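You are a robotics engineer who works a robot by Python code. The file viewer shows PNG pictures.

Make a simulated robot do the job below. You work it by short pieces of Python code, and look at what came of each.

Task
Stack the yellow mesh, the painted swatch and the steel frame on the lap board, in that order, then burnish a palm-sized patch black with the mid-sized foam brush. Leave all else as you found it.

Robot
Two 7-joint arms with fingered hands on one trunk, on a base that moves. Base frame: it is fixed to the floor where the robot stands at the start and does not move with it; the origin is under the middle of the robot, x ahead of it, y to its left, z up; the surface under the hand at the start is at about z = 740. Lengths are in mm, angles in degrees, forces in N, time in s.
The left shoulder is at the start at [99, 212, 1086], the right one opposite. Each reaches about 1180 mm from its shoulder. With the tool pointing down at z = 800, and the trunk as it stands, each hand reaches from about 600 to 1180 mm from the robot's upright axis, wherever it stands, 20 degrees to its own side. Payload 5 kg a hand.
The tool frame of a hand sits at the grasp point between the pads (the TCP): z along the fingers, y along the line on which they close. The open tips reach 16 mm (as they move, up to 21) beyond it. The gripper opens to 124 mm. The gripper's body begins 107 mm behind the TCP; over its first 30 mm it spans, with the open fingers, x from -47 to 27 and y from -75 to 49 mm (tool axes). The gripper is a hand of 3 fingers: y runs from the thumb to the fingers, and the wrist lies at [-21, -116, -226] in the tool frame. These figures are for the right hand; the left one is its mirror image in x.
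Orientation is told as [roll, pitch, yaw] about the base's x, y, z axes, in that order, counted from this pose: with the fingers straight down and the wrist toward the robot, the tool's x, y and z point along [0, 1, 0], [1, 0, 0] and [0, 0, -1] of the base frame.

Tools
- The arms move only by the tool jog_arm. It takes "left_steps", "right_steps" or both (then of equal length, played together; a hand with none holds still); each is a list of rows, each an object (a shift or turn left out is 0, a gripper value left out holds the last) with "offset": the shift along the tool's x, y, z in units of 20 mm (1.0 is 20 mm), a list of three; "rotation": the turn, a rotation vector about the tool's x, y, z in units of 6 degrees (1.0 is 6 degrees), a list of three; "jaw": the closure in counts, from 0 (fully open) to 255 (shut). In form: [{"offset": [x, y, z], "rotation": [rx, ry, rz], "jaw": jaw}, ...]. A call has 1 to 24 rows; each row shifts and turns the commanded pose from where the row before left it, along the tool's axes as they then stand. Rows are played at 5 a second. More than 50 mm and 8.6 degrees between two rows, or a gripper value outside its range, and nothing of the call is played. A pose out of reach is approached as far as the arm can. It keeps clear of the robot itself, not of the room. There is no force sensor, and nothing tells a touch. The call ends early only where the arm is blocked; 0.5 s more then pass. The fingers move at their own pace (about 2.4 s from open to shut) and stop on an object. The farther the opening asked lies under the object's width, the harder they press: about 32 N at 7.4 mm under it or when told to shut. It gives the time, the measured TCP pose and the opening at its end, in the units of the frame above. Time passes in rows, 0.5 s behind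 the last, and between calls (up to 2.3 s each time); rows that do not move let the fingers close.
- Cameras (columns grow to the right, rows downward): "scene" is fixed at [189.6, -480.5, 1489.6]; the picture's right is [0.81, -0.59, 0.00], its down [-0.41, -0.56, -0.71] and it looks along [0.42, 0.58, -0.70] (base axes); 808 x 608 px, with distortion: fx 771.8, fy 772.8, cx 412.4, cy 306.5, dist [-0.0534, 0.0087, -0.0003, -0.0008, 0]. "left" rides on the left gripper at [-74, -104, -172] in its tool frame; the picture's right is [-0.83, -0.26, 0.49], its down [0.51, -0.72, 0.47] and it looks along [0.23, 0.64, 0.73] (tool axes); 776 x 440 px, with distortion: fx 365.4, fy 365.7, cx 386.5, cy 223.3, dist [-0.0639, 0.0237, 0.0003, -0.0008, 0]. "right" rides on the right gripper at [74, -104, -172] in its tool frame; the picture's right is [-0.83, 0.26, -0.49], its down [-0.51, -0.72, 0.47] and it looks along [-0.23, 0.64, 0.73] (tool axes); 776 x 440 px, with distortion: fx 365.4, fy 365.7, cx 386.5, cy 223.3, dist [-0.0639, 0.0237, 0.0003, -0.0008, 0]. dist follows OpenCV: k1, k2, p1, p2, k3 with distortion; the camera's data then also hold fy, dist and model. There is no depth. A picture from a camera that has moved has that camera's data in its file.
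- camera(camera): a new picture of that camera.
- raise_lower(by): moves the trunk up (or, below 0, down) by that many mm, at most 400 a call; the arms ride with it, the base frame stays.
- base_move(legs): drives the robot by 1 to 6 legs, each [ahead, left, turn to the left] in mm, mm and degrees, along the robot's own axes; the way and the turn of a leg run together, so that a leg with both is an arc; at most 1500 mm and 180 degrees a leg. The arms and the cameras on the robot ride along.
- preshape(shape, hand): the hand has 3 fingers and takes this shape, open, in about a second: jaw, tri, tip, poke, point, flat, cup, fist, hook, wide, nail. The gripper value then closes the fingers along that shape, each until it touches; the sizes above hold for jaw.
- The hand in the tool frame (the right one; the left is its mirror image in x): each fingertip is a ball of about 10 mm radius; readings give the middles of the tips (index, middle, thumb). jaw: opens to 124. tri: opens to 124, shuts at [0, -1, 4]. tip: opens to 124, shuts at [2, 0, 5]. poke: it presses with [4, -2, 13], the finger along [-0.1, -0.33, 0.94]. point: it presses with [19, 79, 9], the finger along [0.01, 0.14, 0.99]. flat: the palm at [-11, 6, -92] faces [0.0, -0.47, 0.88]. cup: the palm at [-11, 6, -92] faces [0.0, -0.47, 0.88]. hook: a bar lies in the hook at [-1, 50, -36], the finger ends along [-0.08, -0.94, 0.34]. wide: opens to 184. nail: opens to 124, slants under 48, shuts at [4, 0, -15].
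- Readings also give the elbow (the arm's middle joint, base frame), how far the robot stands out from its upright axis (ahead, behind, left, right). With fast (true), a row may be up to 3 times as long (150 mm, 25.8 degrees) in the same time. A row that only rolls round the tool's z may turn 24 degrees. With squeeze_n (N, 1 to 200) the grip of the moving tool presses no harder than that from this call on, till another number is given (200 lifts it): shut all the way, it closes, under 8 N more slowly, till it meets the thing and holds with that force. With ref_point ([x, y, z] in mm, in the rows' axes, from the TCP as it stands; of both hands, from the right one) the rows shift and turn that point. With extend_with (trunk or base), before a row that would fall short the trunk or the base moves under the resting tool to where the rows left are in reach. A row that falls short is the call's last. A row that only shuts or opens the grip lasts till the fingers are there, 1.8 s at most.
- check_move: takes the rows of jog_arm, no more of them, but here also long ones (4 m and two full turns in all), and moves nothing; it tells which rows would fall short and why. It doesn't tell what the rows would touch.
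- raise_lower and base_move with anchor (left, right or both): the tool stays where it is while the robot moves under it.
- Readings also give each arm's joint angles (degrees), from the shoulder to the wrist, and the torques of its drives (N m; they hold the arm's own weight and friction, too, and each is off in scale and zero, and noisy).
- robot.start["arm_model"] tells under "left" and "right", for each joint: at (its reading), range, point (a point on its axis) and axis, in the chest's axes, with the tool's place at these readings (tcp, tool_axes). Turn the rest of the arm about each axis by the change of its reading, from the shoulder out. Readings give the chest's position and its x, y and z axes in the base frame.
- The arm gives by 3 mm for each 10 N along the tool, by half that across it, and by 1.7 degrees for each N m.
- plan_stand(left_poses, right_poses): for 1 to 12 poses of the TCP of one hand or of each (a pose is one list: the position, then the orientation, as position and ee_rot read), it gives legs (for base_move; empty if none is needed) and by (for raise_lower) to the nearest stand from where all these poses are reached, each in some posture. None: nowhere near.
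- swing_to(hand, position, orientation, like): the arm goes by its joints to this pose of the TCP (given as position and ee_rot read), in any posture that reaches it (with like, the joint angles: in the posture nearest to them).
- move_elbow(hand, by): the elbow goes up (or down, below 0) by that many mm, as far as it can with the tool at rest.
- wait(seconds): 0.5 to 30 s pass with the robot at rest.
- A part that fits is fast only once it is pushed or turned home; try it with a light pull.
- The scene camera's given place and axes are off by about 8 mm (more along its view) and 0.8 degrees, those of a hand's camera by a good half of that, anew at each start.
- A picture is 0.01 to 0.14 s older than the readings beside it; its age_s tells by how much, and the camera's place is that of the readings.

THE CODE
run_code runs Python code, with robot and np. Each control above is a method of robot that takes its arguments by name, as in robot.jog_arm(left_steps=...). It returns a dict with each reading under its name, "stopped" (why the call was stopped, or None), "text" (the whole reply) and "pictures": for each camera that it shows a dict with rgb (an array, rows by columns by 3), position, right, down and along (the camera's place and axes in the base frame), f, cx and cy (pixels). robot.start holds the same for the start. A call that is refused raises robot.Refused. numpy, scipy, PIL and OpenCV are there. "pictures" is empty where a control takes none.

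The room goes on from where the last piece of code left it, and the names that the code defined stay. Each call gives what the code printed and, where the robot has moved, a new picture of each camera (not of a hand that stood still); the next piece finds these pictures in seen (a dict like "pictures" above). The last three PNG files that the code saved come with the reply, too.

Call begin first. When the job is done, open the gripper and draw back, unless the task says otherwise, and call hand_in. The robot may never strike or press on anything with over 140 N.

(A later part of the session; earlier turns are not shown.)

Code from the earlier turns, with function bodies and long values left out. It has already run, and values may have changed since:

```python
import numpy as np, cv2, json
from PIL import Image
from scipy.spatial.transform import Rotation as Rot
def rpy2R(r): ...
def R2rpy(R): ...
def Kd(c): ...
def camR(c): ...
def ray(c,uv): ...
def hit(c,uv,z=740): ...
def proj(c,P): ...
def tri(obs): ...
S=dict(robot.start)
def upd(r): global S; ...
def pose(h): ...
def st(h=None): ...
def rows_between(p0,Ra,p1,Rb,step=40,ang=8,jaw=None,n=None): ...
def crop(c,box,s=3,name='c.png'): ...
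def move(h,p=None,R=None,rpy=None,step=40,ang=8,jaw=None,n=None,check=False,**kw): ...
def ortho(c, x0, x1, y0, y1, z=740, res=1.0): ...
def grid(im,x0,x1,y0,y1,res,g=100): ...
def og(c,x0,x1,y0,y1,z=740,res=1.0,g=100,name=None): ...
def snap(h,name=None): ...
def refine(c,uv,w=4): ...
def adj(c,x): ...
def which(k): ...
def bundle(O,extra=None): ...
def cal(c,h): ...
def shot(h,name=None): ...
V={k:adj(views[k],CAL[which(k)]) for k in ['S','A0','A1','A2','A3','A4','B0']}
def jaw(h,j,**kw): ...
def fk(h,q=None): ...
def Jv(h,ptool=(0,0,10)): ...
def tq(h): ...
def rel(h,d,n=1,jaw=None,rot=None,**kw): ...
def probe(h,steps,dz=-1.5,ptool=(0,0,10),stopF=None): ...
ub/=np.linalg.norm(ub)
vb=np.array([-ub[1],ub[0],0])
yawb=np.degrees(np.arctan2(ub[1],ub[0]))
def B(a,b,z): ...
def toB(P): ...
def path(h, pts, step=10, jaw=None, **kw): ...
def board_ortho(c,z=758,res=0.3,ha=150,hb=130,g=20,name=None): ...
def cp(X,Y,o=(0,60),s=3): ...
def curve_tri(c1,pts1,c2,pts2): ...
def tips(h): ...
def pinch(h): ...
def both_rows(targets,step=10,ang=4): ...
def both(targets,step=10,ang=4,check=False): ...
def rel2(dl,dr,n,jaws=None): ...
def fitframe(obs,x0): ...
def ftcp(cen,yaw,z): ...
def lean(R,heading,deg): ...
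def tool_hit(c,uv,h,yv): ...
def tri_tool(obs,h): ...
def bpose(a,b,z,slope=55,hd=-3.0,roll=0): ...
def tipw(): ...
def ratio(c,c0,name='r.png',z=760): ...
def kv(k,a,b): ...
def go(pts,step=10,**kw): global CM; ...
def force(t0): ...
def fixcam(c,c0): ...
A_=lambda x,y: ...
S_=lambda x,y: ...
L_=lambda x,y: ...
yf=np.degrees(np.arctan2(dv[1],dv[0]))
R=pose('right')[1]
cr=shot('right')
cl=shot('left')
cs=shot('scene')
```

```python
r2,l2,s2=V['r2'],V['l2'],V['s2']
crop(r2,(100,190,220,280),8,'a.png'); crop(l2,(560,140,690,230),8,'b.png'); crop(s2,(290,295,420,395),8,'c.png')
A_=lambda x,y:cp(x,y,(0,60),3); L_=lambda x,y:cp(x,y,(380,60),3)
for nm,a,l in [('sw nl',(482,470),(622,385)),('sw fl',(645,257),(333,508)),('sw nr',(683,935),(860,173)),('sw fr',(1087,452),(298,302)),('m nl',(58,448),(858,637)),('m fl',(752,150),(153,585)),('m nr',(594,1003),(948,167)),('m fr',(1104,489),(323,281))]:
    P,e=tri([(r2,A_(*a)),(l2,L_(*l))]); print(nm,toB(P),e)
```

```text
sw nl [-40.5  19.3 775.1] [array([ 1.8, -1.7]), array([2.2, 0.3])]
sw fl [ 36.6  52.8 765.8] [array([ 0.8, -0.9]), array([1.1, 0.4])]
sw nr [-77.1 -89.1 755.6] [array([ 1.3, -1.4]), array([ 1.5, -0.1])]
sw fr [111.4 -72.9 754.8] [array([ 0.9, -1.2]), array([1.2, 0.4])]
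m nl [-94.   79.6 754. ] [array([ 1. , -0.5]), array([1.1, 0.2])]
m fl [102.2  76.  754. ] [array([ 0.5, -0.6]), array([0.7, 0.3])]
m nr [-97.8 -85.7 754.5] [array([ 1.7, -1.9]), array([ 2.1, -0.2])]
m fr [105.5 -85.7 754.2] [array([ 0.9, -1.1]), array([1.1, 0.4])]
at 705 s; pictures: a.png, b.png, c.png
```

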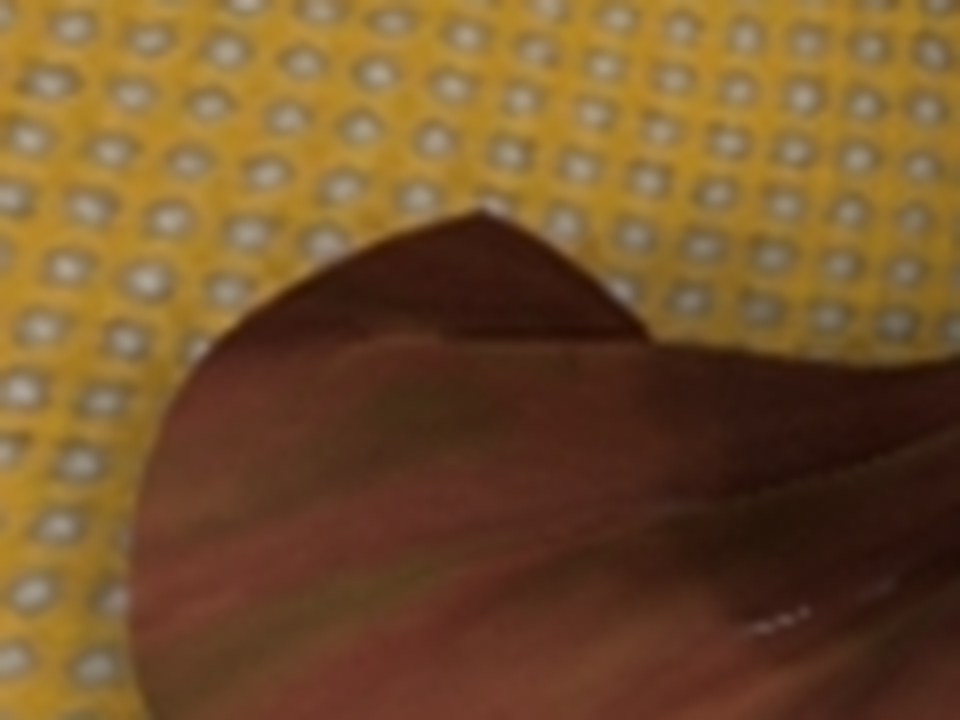

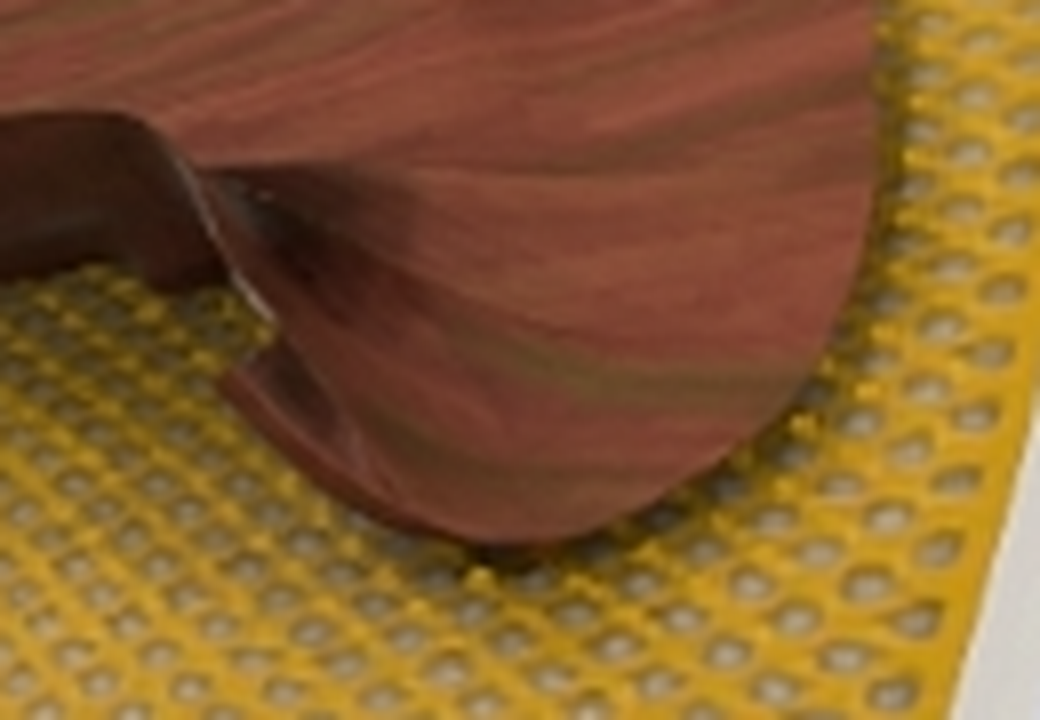

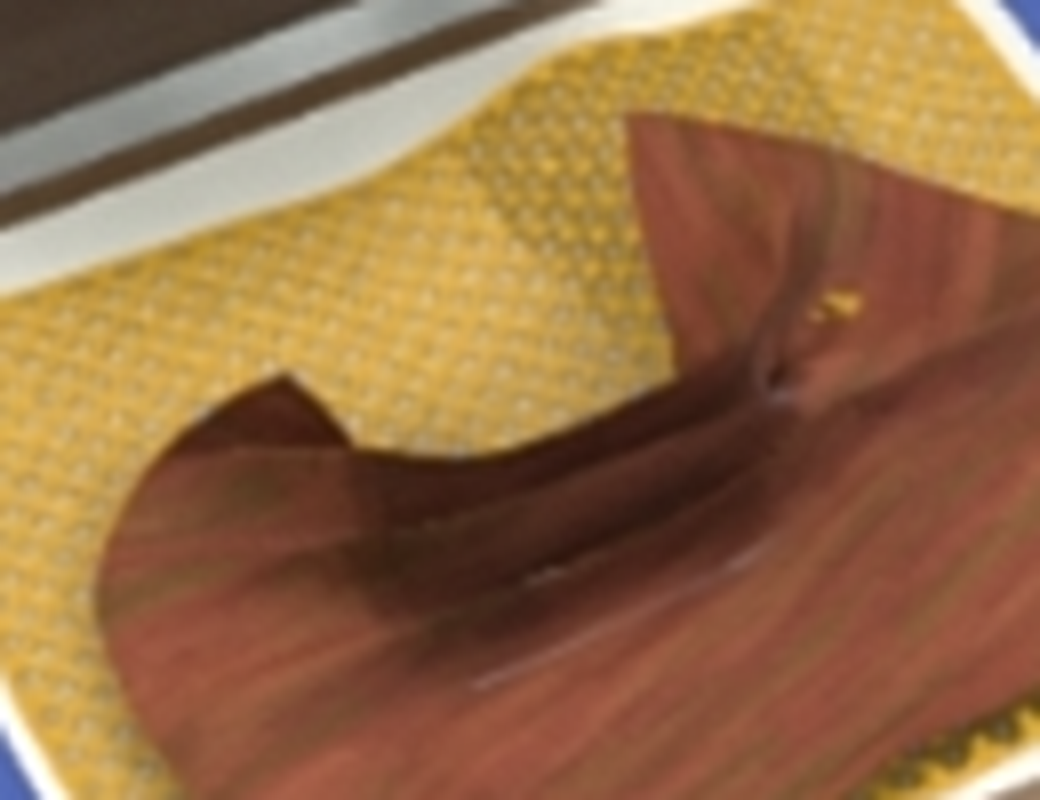

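```python
upd(robot.preshape(shape='tip',hand='right')); jaw('right',70); print(S['right_width'],S['right_fingertips'])
upd(robot.preshape(shape='tip',hand='left')); jaw('left',235,squeeze_n=15); print(S['left_width'],S['left_fingertips'])
ft=np.array(S['right_fingertips']); pit=np.degrees(np.arctan2(ft[0][2]-ft[2][2],ft[0][1]-ft[2][1])); print(pit)
Rpin=rpy2R([20,0,yawb+3])
Rpin=Rpin@Rot.from_rotvec([np.radians(-pit),0,0]).as_matrix()
mid=(ft[0]+ft[2])/2
Ppin=B(8,-67,769)-Rpin@mid
print([ (Ppin+Rpin@t)[2] for t in ft])
path('right',[(Ppin+[0,-30,110],Rpin),(Ppin+[0,0,30],Rpin)],step=25); move('right',Ppin+[0,0,8],R=Rpin,step=6)
print([toB(t) for t in tips('right')])
probe('right',12,dz=-1.2,ptool=mid,stopF=5)
print([toB(t) for t in tips('right')])
cl=shot('left'); crop(cl,(380,60,776,380),3,'b.png')
```

```text
85.5 [[0.0, 51.2, 5.1], [-12.5, -4.2, -56.2], [0.4, -51.9, 4.0]]
10.6 [[-3.9, 8.0, 4.3], [12.7, -3.9, -59.6], [-1.0, -11.2, 2.5]]
1.0946905918530325
[np.float64(769.0), np.float64(821.0795816709302), np.float64(769.0)]
[array([ 62.7, -65.4, 778.3]), array([   5.2, -100.8,  830.5]), array([-47.1, -70.7, 778.4])]
cmd 780.8 [526.8, -5.7, 780.0] [20.0, -1.0, -5.1] Fz -0.2 [-2.79 -0.04  0.52  1.4  -0.11  0.21 -0.08] tipz [5.0, -56.2, 2.9] 87.9
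cmd 779.6 [526.4, -5.7, 779.8] [20.0, -1.0, -5.1] Fz -0.3 [-0.82 -0.7  -1.04 -0.6  -0.09  0.27  0.02] tipz [5.0, -56.2, 2.9] 87.9
cmd 778.4 [527.9, -6.7, 777.2] [20.0, -1.0, -5.1] Fz 1.0 [-2.31 -0.14 -0.97  0.71 -0.01 -0.06  0.08] tipz [5.0, -56.2, 2.9] 87.9
cmd 777.2 [527.8, -6.8, 775.9] [20.0, -1.0, -5.1] Fz 0.0 [-1.7  -1.29 -0.56  1.08 -0.13  0.11 -0.01] tipz [5.0, -56.2, 2.9] 87.9
cmd 776.0 [527.5, -6.6, 775.9] [20.0, -1.0, -5.1] Fz 0.1 [-0.75 -0.3  -0.85  1.25 -0.07  0.03  0.06] tipz [5.0, -56.2, 2.9] 87.9
cmd 774.8 [528.1, -7.5, 774.4] [20.1, -1.0, -5.0] Fz 0.8 [-1.44  0.33 -0.73  0.48 -0.1  -0.11 -0.09] tipz [5.0, -56.2, 2.9] 87.9
cmd 773.6 [526.8, -6.4, 774.7] [20.0, -1.1, -5.1] Fz 0.4 [-2.07  0.39 -1.28 -0.09 -0.05  0.18  0.07] tipz [5.0, -56.2, 2.9] 87.9
cmd 772.4 [527.5, -6.8, 772.0] [20.0, -1.1, -5.1] Fz 0.1 [-1.89 -0.29 -0.49  0.55 -0.06  0.11  0.08] tipz [5.0, -56.2, 2.9] 87.9
cmd 771.2 [527.7, -7.0, 771.9] [20.0, -1.1, -5.1] Fz 0.4 [-2.24 -1.21 -0.32  1.2   0.05  0.18  0.  ] tipz [5.0, -56.2, 2.9] 87.9
cmd 770.0 [527.7, -7.1, 771.7] [20.0, -0.9, -5.0] Fz 1.6 [-3.07  0.16 -1.87  0.24  0.04  0.17 -0.09] tipz [5.0, -56.2, 2.9] 87.9
cmd 768.8 [527.7, -7.2, 771.5] [20.0, -0.8, -5.0] Fz 4.0 [-4.22  0.31 -3.24  0.94  0.45  0.05 -0.11] tipz [5.0, -56.2, 2.9] 87.9
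cmd 767.6 [527.8, -6.8, 770.1] [20.1, -0.8, -4.8] Fz 5.6 [-6.14  0.43 -3.67 -0.22  0.33 -0.32 -0.2 ] tipz [5.0, -56.2, 3.2] 88.0
[array([ 63. , -65.9, 766.3]), array([   5.9, -101.7,  818.5]), array([-47.1, -71.6, 766.5])]
at 723 s; pictures: scene, right, left, b.png
```

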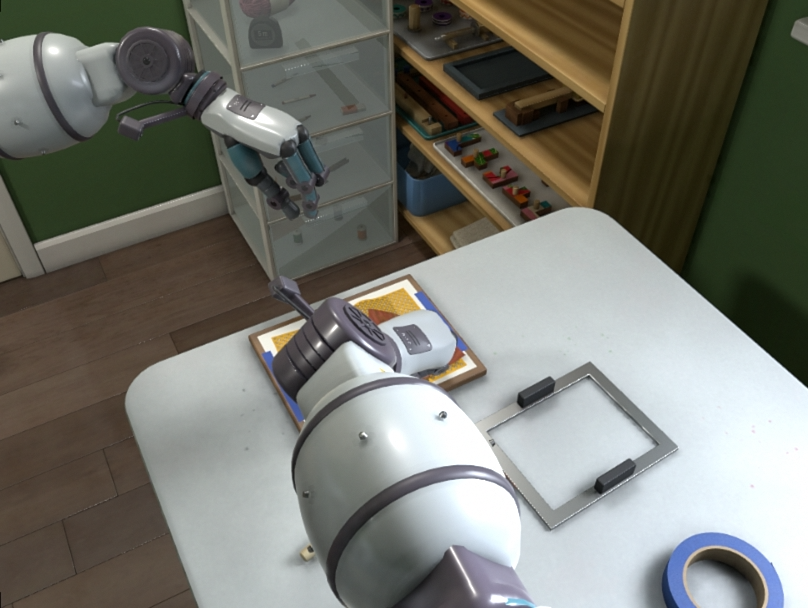

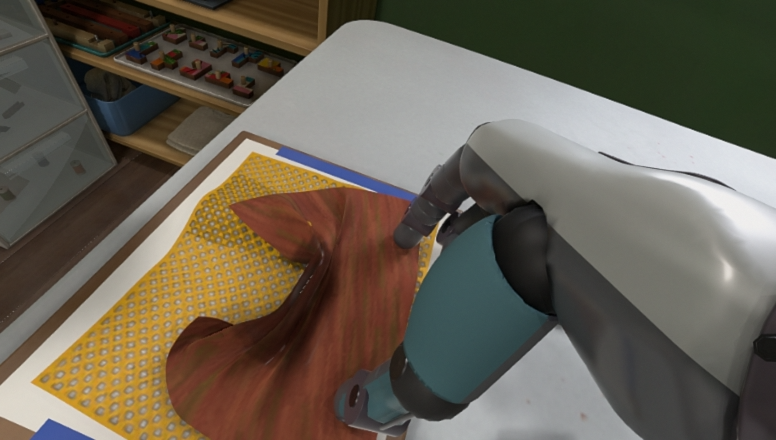

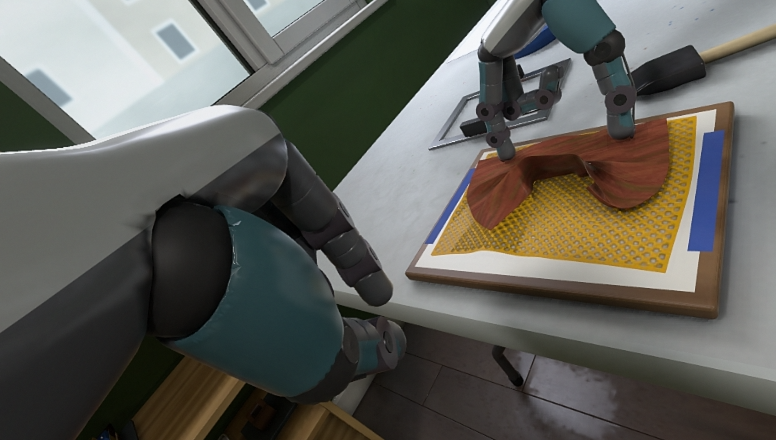

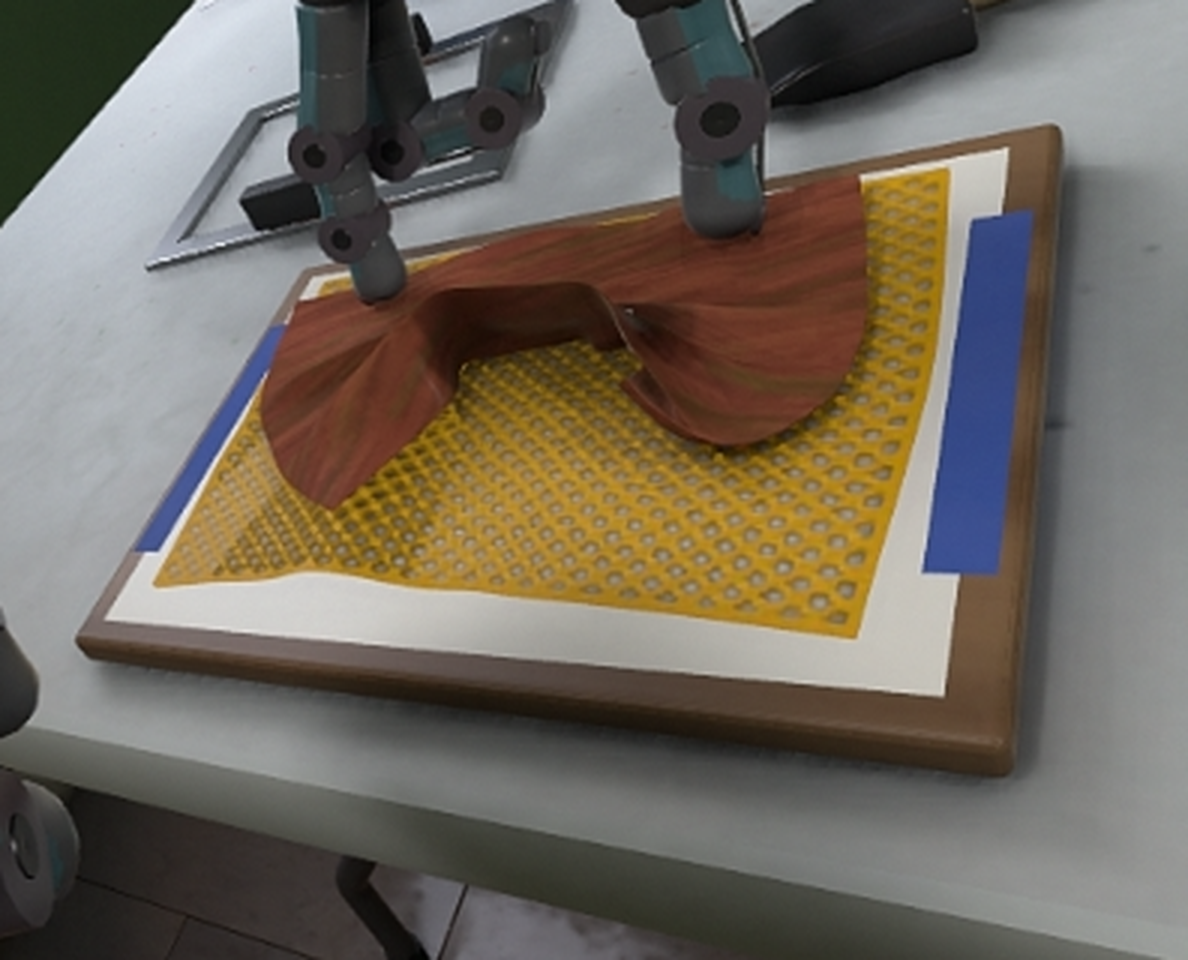

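```python
OL=np.array([3.,2.,0])   # left-arm readings minus right-arm readings, roughly
def lmid(): return (np.array(S['left_fingertips'][0])+np.array(S['left_fingertips'][2]))/2
def lmove(a,b,z,R,step=10,**kw): return move('left',B(a,b,z)+OL-R@lmid(),R=R,step=step,**kw)
Rl=rpy2R([0,-5,-70])
print(lmove(43,32,775,Rl,step=20,check=True))
lmove(43,50,850,Rl,step=25); lmove(43,32,795,Rl,step=12); print([toB(t-OL) for t in tips('left')])
cr=shot('right'); crop(cr,(0,100,420,440),3,'a.png'); cl=shot('left'); crop(cl,(230,180,600,440),3,'b.png')
```

```text
every row is in reach
left fingertips at the last pose, as now bent (base frame): [[581.0, 79.0, 775.0], [588.0, 107.0, 835.0], [573.0, 109.0, 773.0]]
[array([ 49.7,  15.6, 793.9]), array([ 53. ,  44.3, 854.8]), array([ 37.9,  43.5, 792.8])]
at 727 s; pictures: scene, right, left, a.png, b.png
```

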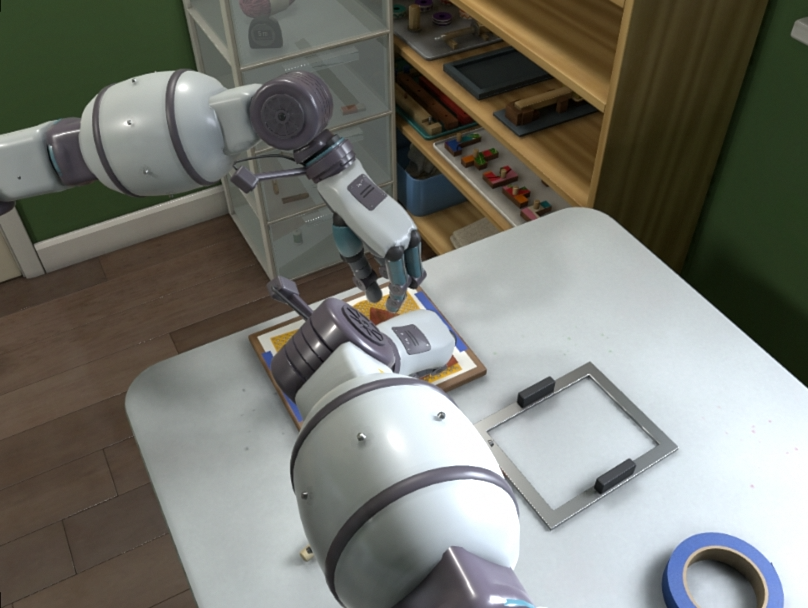

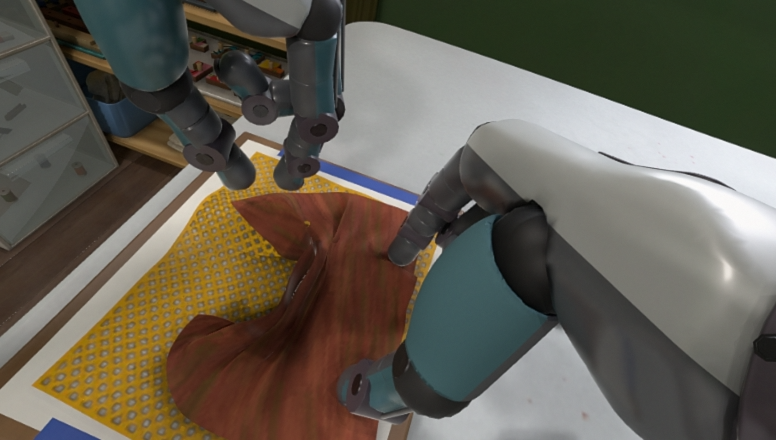

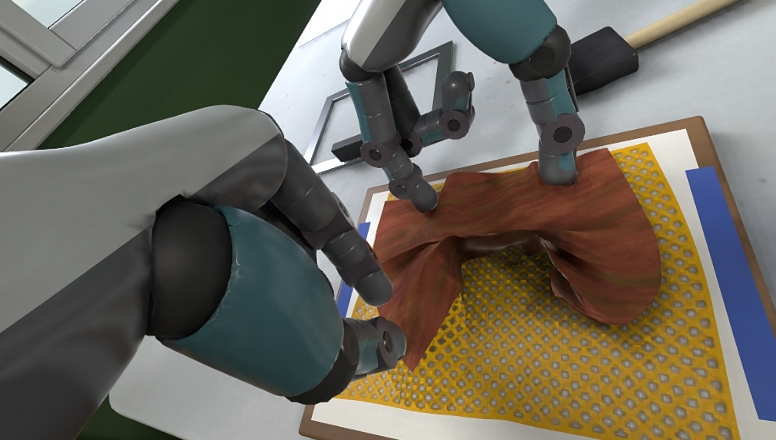

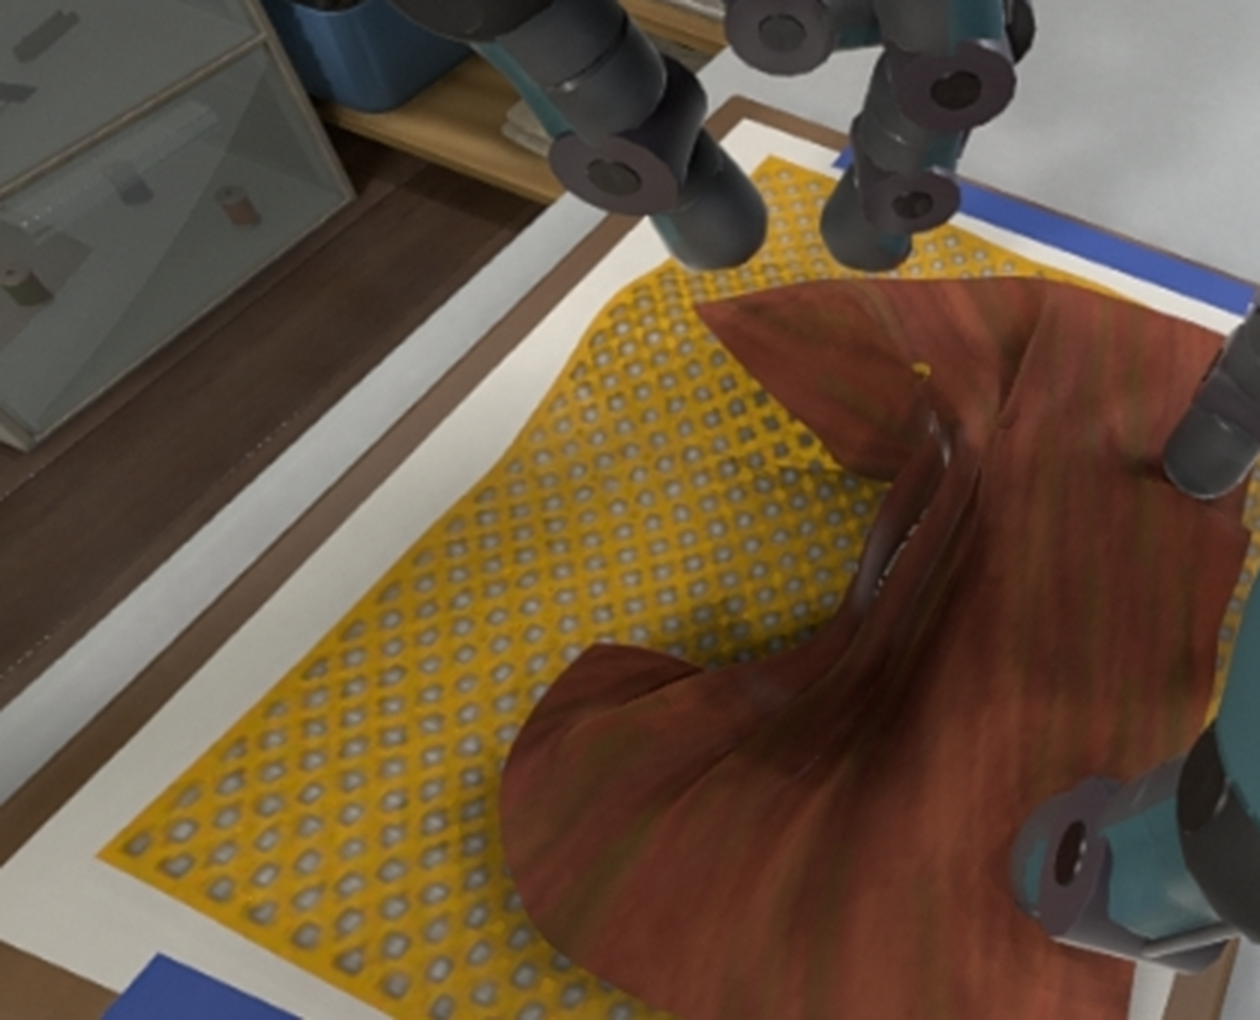

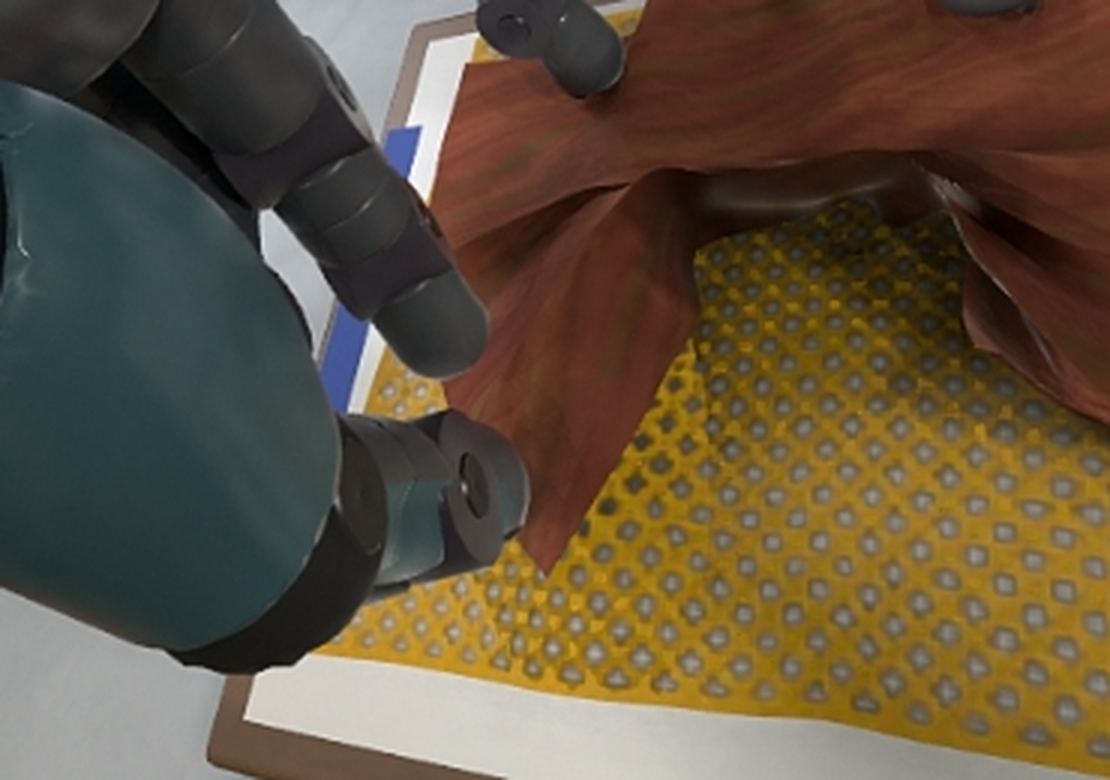

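```python
print(S['right_fingertips'],S['right_width'],S['right_position'],S['left_width'])
jaw('left',250); print(S['left_width'],S['left_fingertips'])
Rl=rpy2R([0,-3,-85])
lmove(43,32,778,Rl,step=6)
probe('left',12,dz=-1.3,ptool=(0,0,5),stopF=2.2); print([toB(t-OL) for t in tips('left')])
rel('left',20*ub+12*vb,6,rot=[0,0,-8])
cr=shot('right'); crop(cr,(0,100,420,440),3,'a.png'); cl=shot('left'); crop(cl,(230,140,640,440),3,'b.png')
```

```text
[[0.0, 41.5, 5.1], [-12.7, -3.9, -58.8], [2.2, -49.0, 3.9]] 68.7 [526.9, -4.5, 770.4] 8.1
4.2 [[-4.6, 7.9, 3.6], [13.3, -3.9, -58.7], [0.3, -8.1, 3.1]]
cmd 781.5 [580.9, 94.0, 781.3] [-0.3, -3.1, -85.3] Fz 0.4 [-1.25  0.48  0.21 -0.44 -0.05  0.14 -0.07] tipz [4.9, -56.5, 3.5] 4.1
cmd 780.2 [580.8, 92.3, 779.6] [-0.3, -3.1, -85.3] Fz 1.3 [-1.59 -0.15 -0.7  -0.45 -0.13  0.03 -0.02] tipz [4.9, -56.5, 3.5] 4.1
cmd 778.9 [579.6, 94.6, 777.4] [-0.3, -3.1, -85.3] Fz 0.3 [-0.82  0.55 -0.39 -0.26 -0.05  0.14  0.01] tipz [4.9, -56.5, 3.5] 4.1
cmd 777.6 [580.8, 93.7, 775.2] [-0.3, -3.1, -85.2] Fz 0.6 [-1.2   1.03 -0.13  0.54 -0.14  0.1  -0.01] tipz [4.9, -56.5, 3.5] 4.1
cmd 776.3 [580.4, 93.9, 774.0] [-0.3, -3.1, -85.3] Fz 0.7 [-0.58  0.74 -0.17 -0.63 -0.01 -0.07 -0.07] tipz [4.9, -56.5, 3.5] 4.1
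cmd 775.0 [580.3, 93.4, 773.3] [-0.3, -3.1, -85.3] Fz 1.1 [-1.51 -0.18 -0.15 -0.55 -0.15  0.08 -0.06] tipz [4.9, -56.5, 3.5] 4.1
cmd 773.7 [581.0, 93.9, 772.1] [-0.2, -3.1, -85.3] Fz 2.3 [-3.   -0.01 -1.45 -0.84 -0.09 -0.1  -0.06] tipz [4.9, -56.5, 3.5] 4.1
[array([ 45.7,  22.5, 767.8]), array([ 57.3,  44.7, 828.2]), array([ 43.5,  45.4, 768. ])]
at 735 s; pictures: scene, left, a.png, b.png
```

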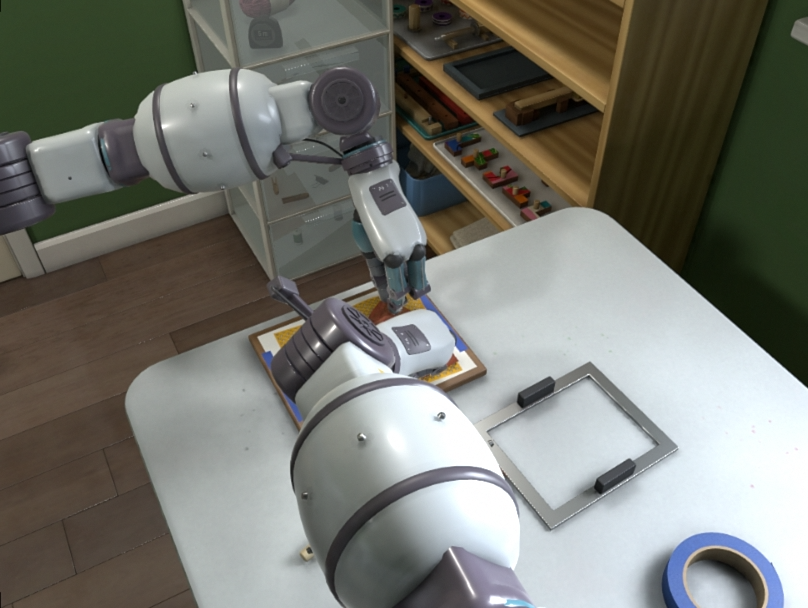

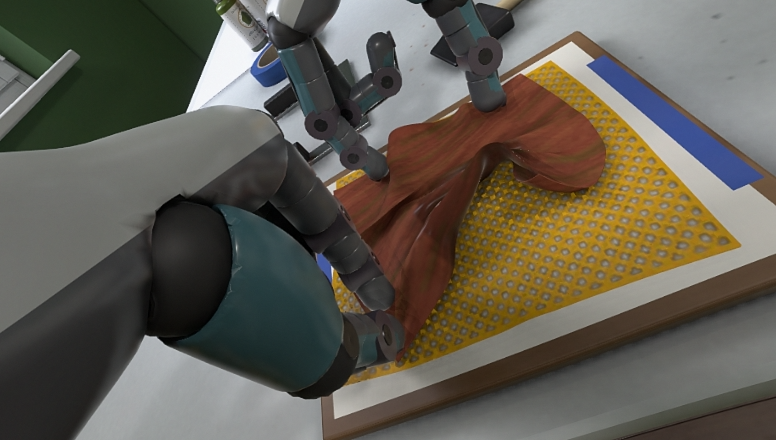

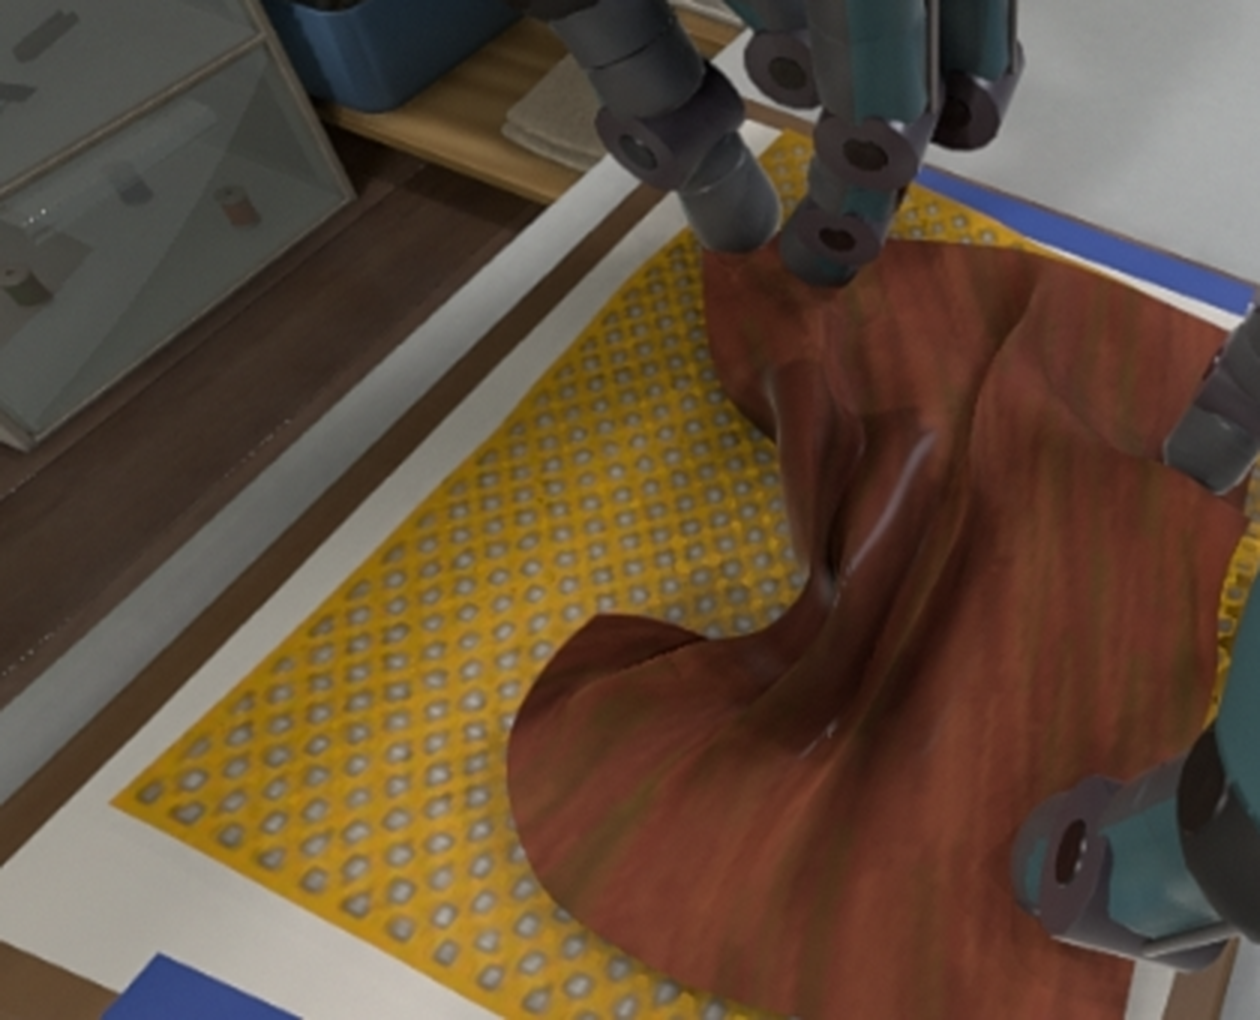

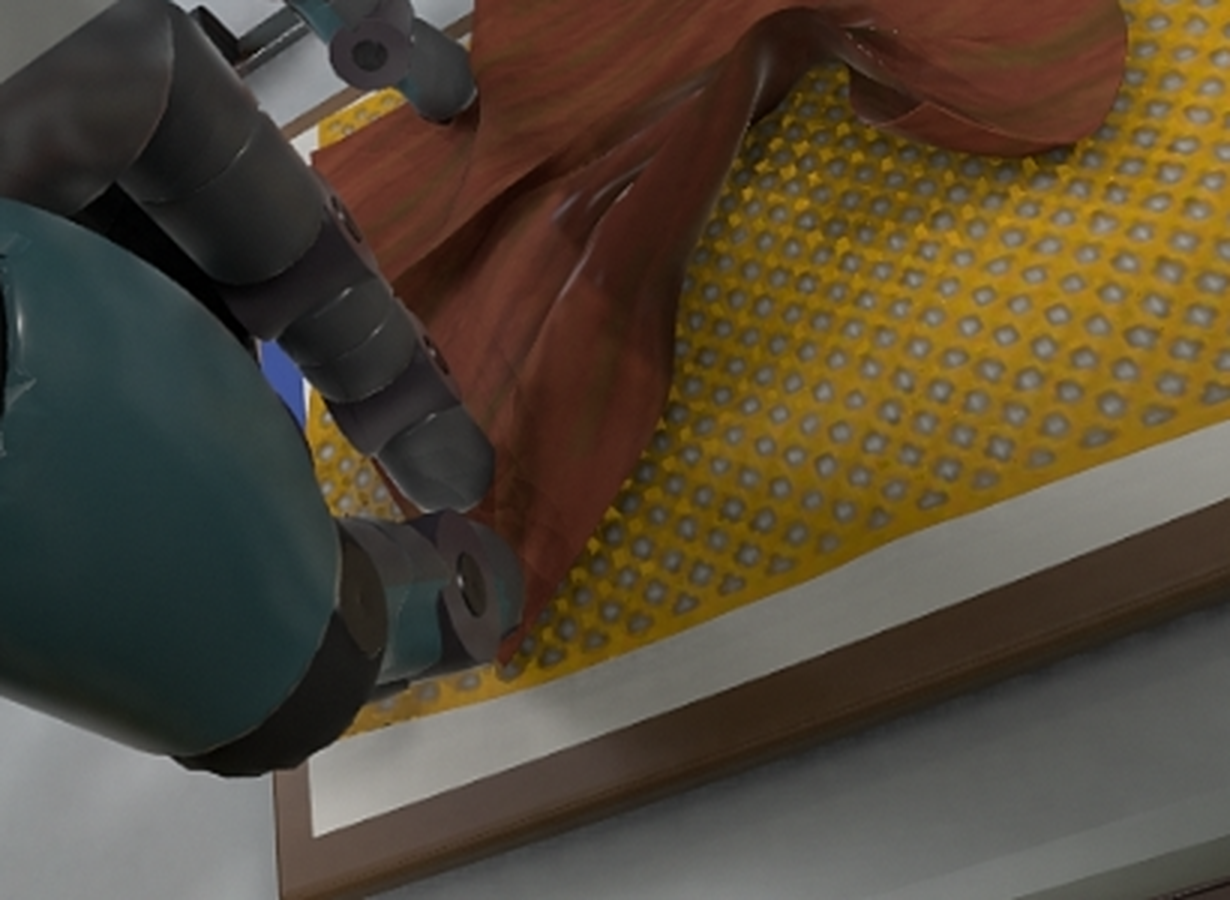

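```python
rel('left',[0,0,35],5)
lmove(-10,70,830,rpy2R([0,-8,-85]),step=15)
cr=shot('right'); crop(cr,(0,100,420,440),3,'a.png'); cl=shot('left'); crop(cl,(300,100,700,440),3,'b.png')
print(S['right_fingertips'],S['right_width'])
```

```text
[[0.0, 41.5, 5.1], [-12.7, -3.9, -58.8], [2.2, -49.0, 3.9]] 68.4
at 738 s; pictures: scene, left, a.png, b.png
```

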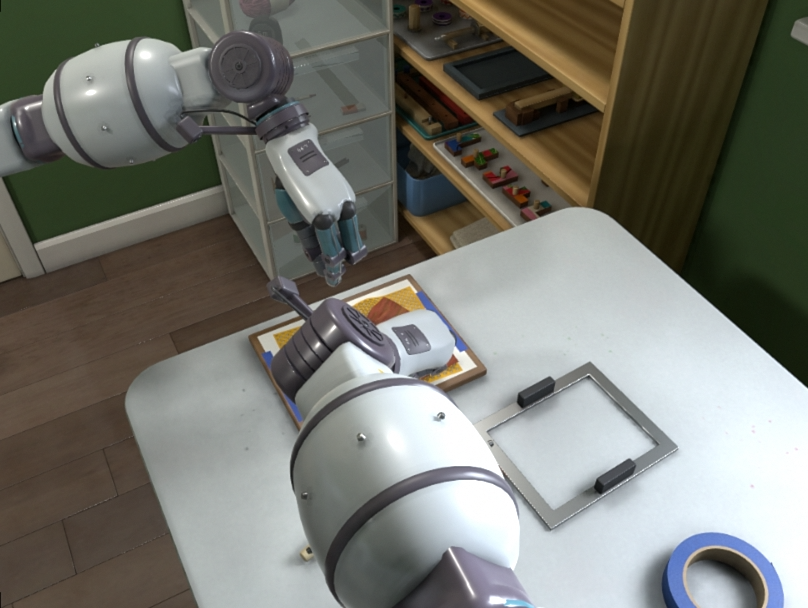

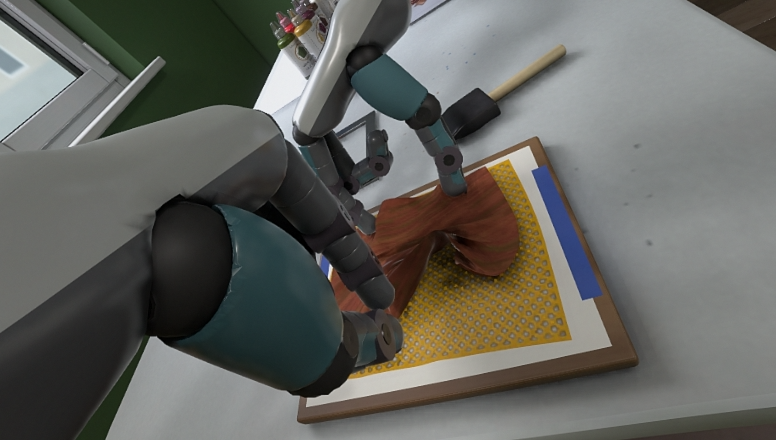

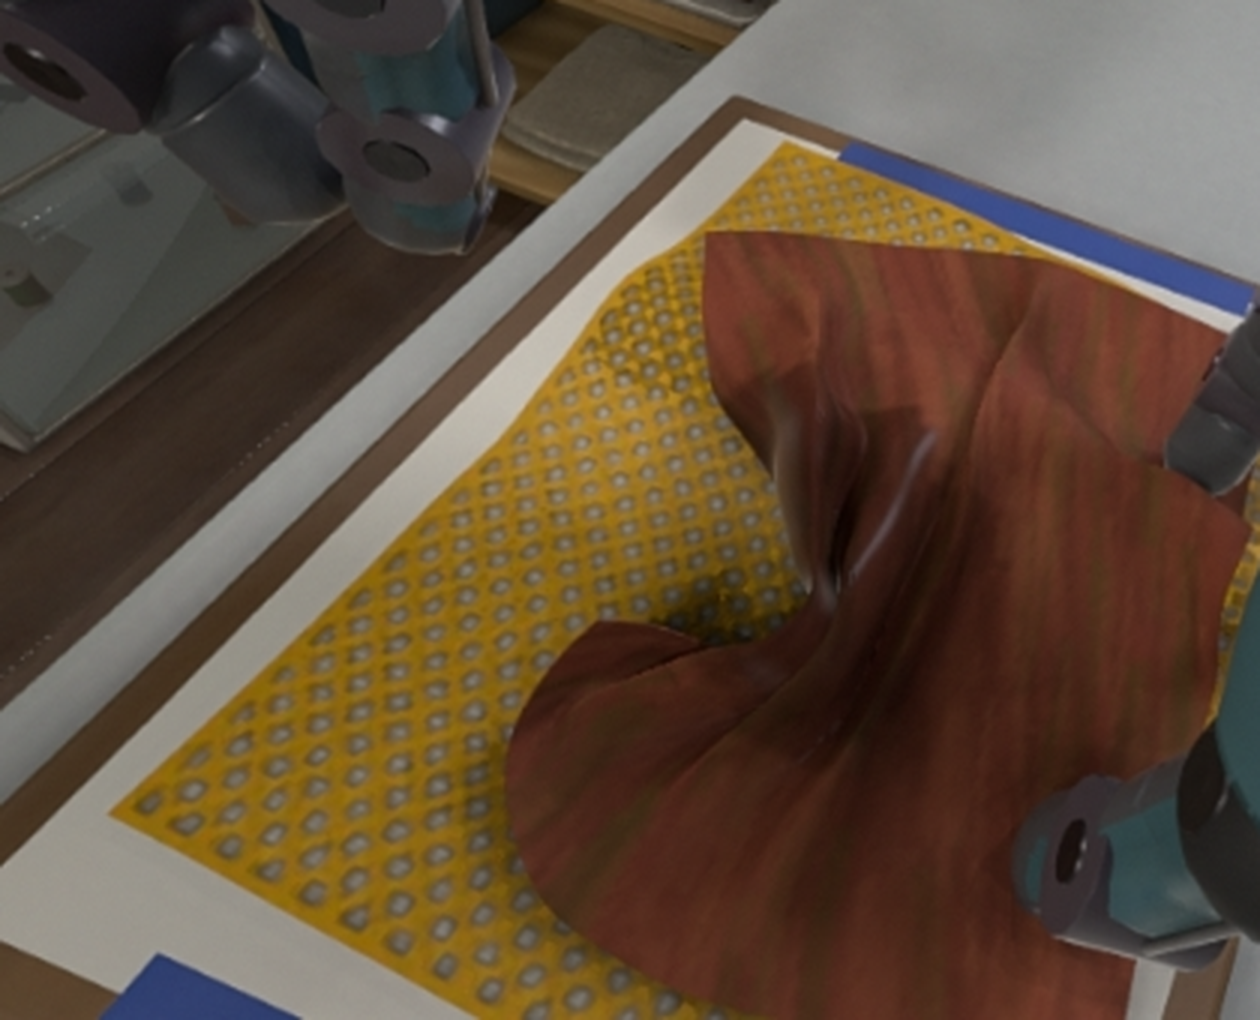

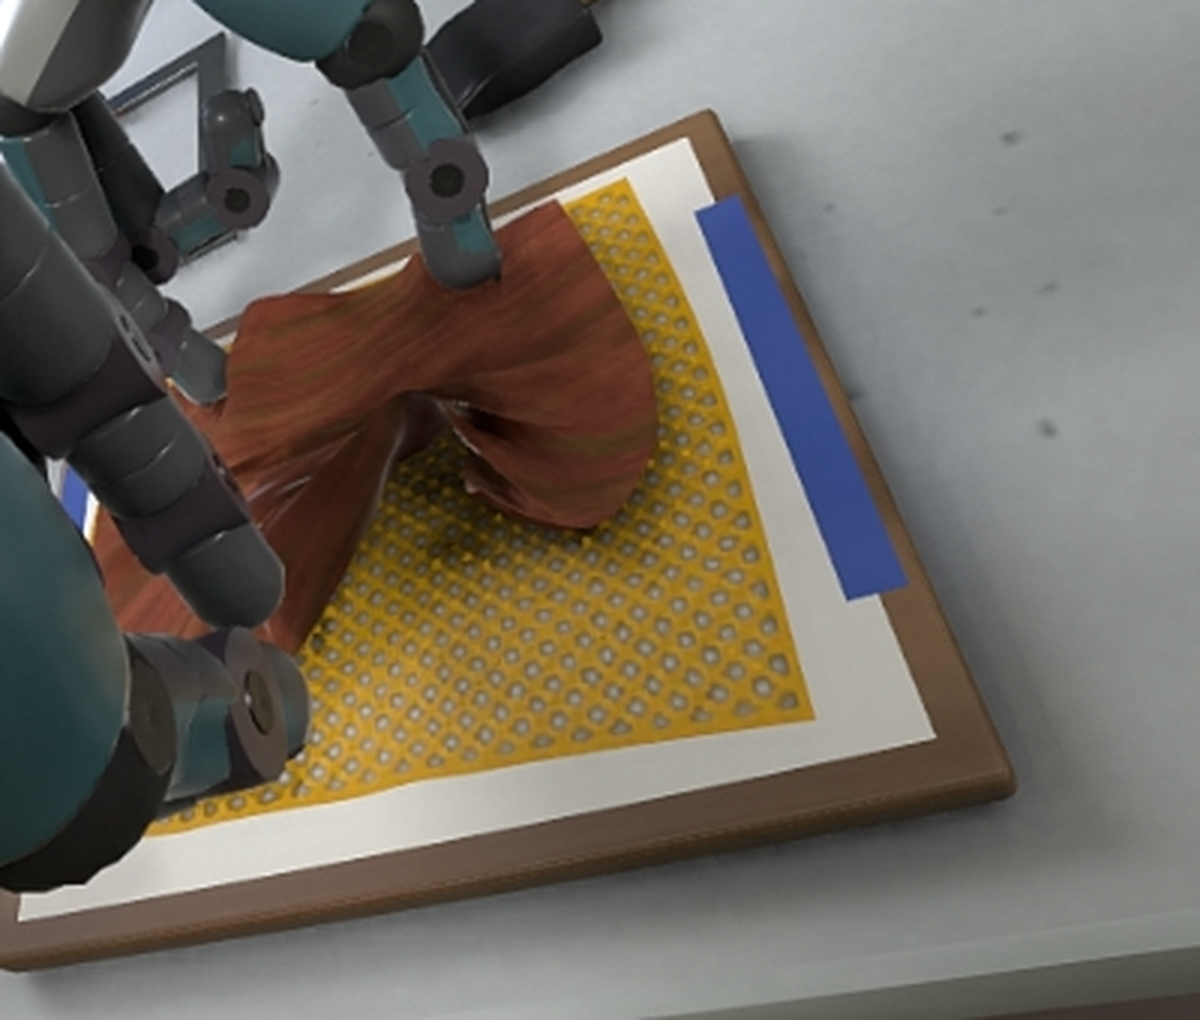

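```python
P,e=tri([(cr,cp(600,622,(0,100),3)),(cl,cp(468,490,(300,100),3))]); print(toB(P),e)
P2,e=tri([(cr,cp(510,740,(0,100),3)),(cl,cp(595,525,(300,100),3))]); print(toB(P2),e)
print([toB(t-OL) for t in tips('left')],proj(cr,tips('left')-OL),cp(420,190,(0,100),3),cp(280,155,(0,100),3))
jaw('left',205); print(S['left_width'],S['left_fingertips'])
Rl=rpy2R([0,-12,-108])
print(lmove(-40,20,772,Rl,step=20,check=True))
lmove(-40,24,800,Rl,step=10); print([toB(t-OL) for t in tips('left')])
cr=shot('right'); crop(cr,(0,140,420,440),3,'a.png'); cl=shot('left'); crop(cl,(300,200,560,440),4,'b.png')
```

```text
[-34.9  22.  779.6] [array([ 4.1, -7.6]), array([ 6. , -0.9])]
[-56.4  30.2 762.4] [array([ 2.5, -4. ]), array([ 3.2, -0.7])]
[array([ -9.3,  58.4, 832.4]), array([  0.7,  85.3, 891.1]), array([-11.9,  81.6, 829.7])] [[146.8 173.3]
 [ 55.5  20. ]
 [103.3 164.8]] (139.66666666666666, 163.0) (93.0, 151.33333333333334)
24.3 [[-1.4, 21.8, 5.3], [12.0, -5.4, -57.0], [-0.1, -23.6, 3.0]]
every row is in reach
left fingertips at the last pose, as now bent (base frame): [[487.0, 72.0, 776.0], [512.0, 105.0, 830.0], [502.0, 113.0, 768.0]]
[array([-43.7,   3.7, 802.1]), array([-23.1,  40.4, 857.2]), array([-34.4,  47.6, 794.8])]
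at 741 s; pictures: scene, left, a.png, b.png
```

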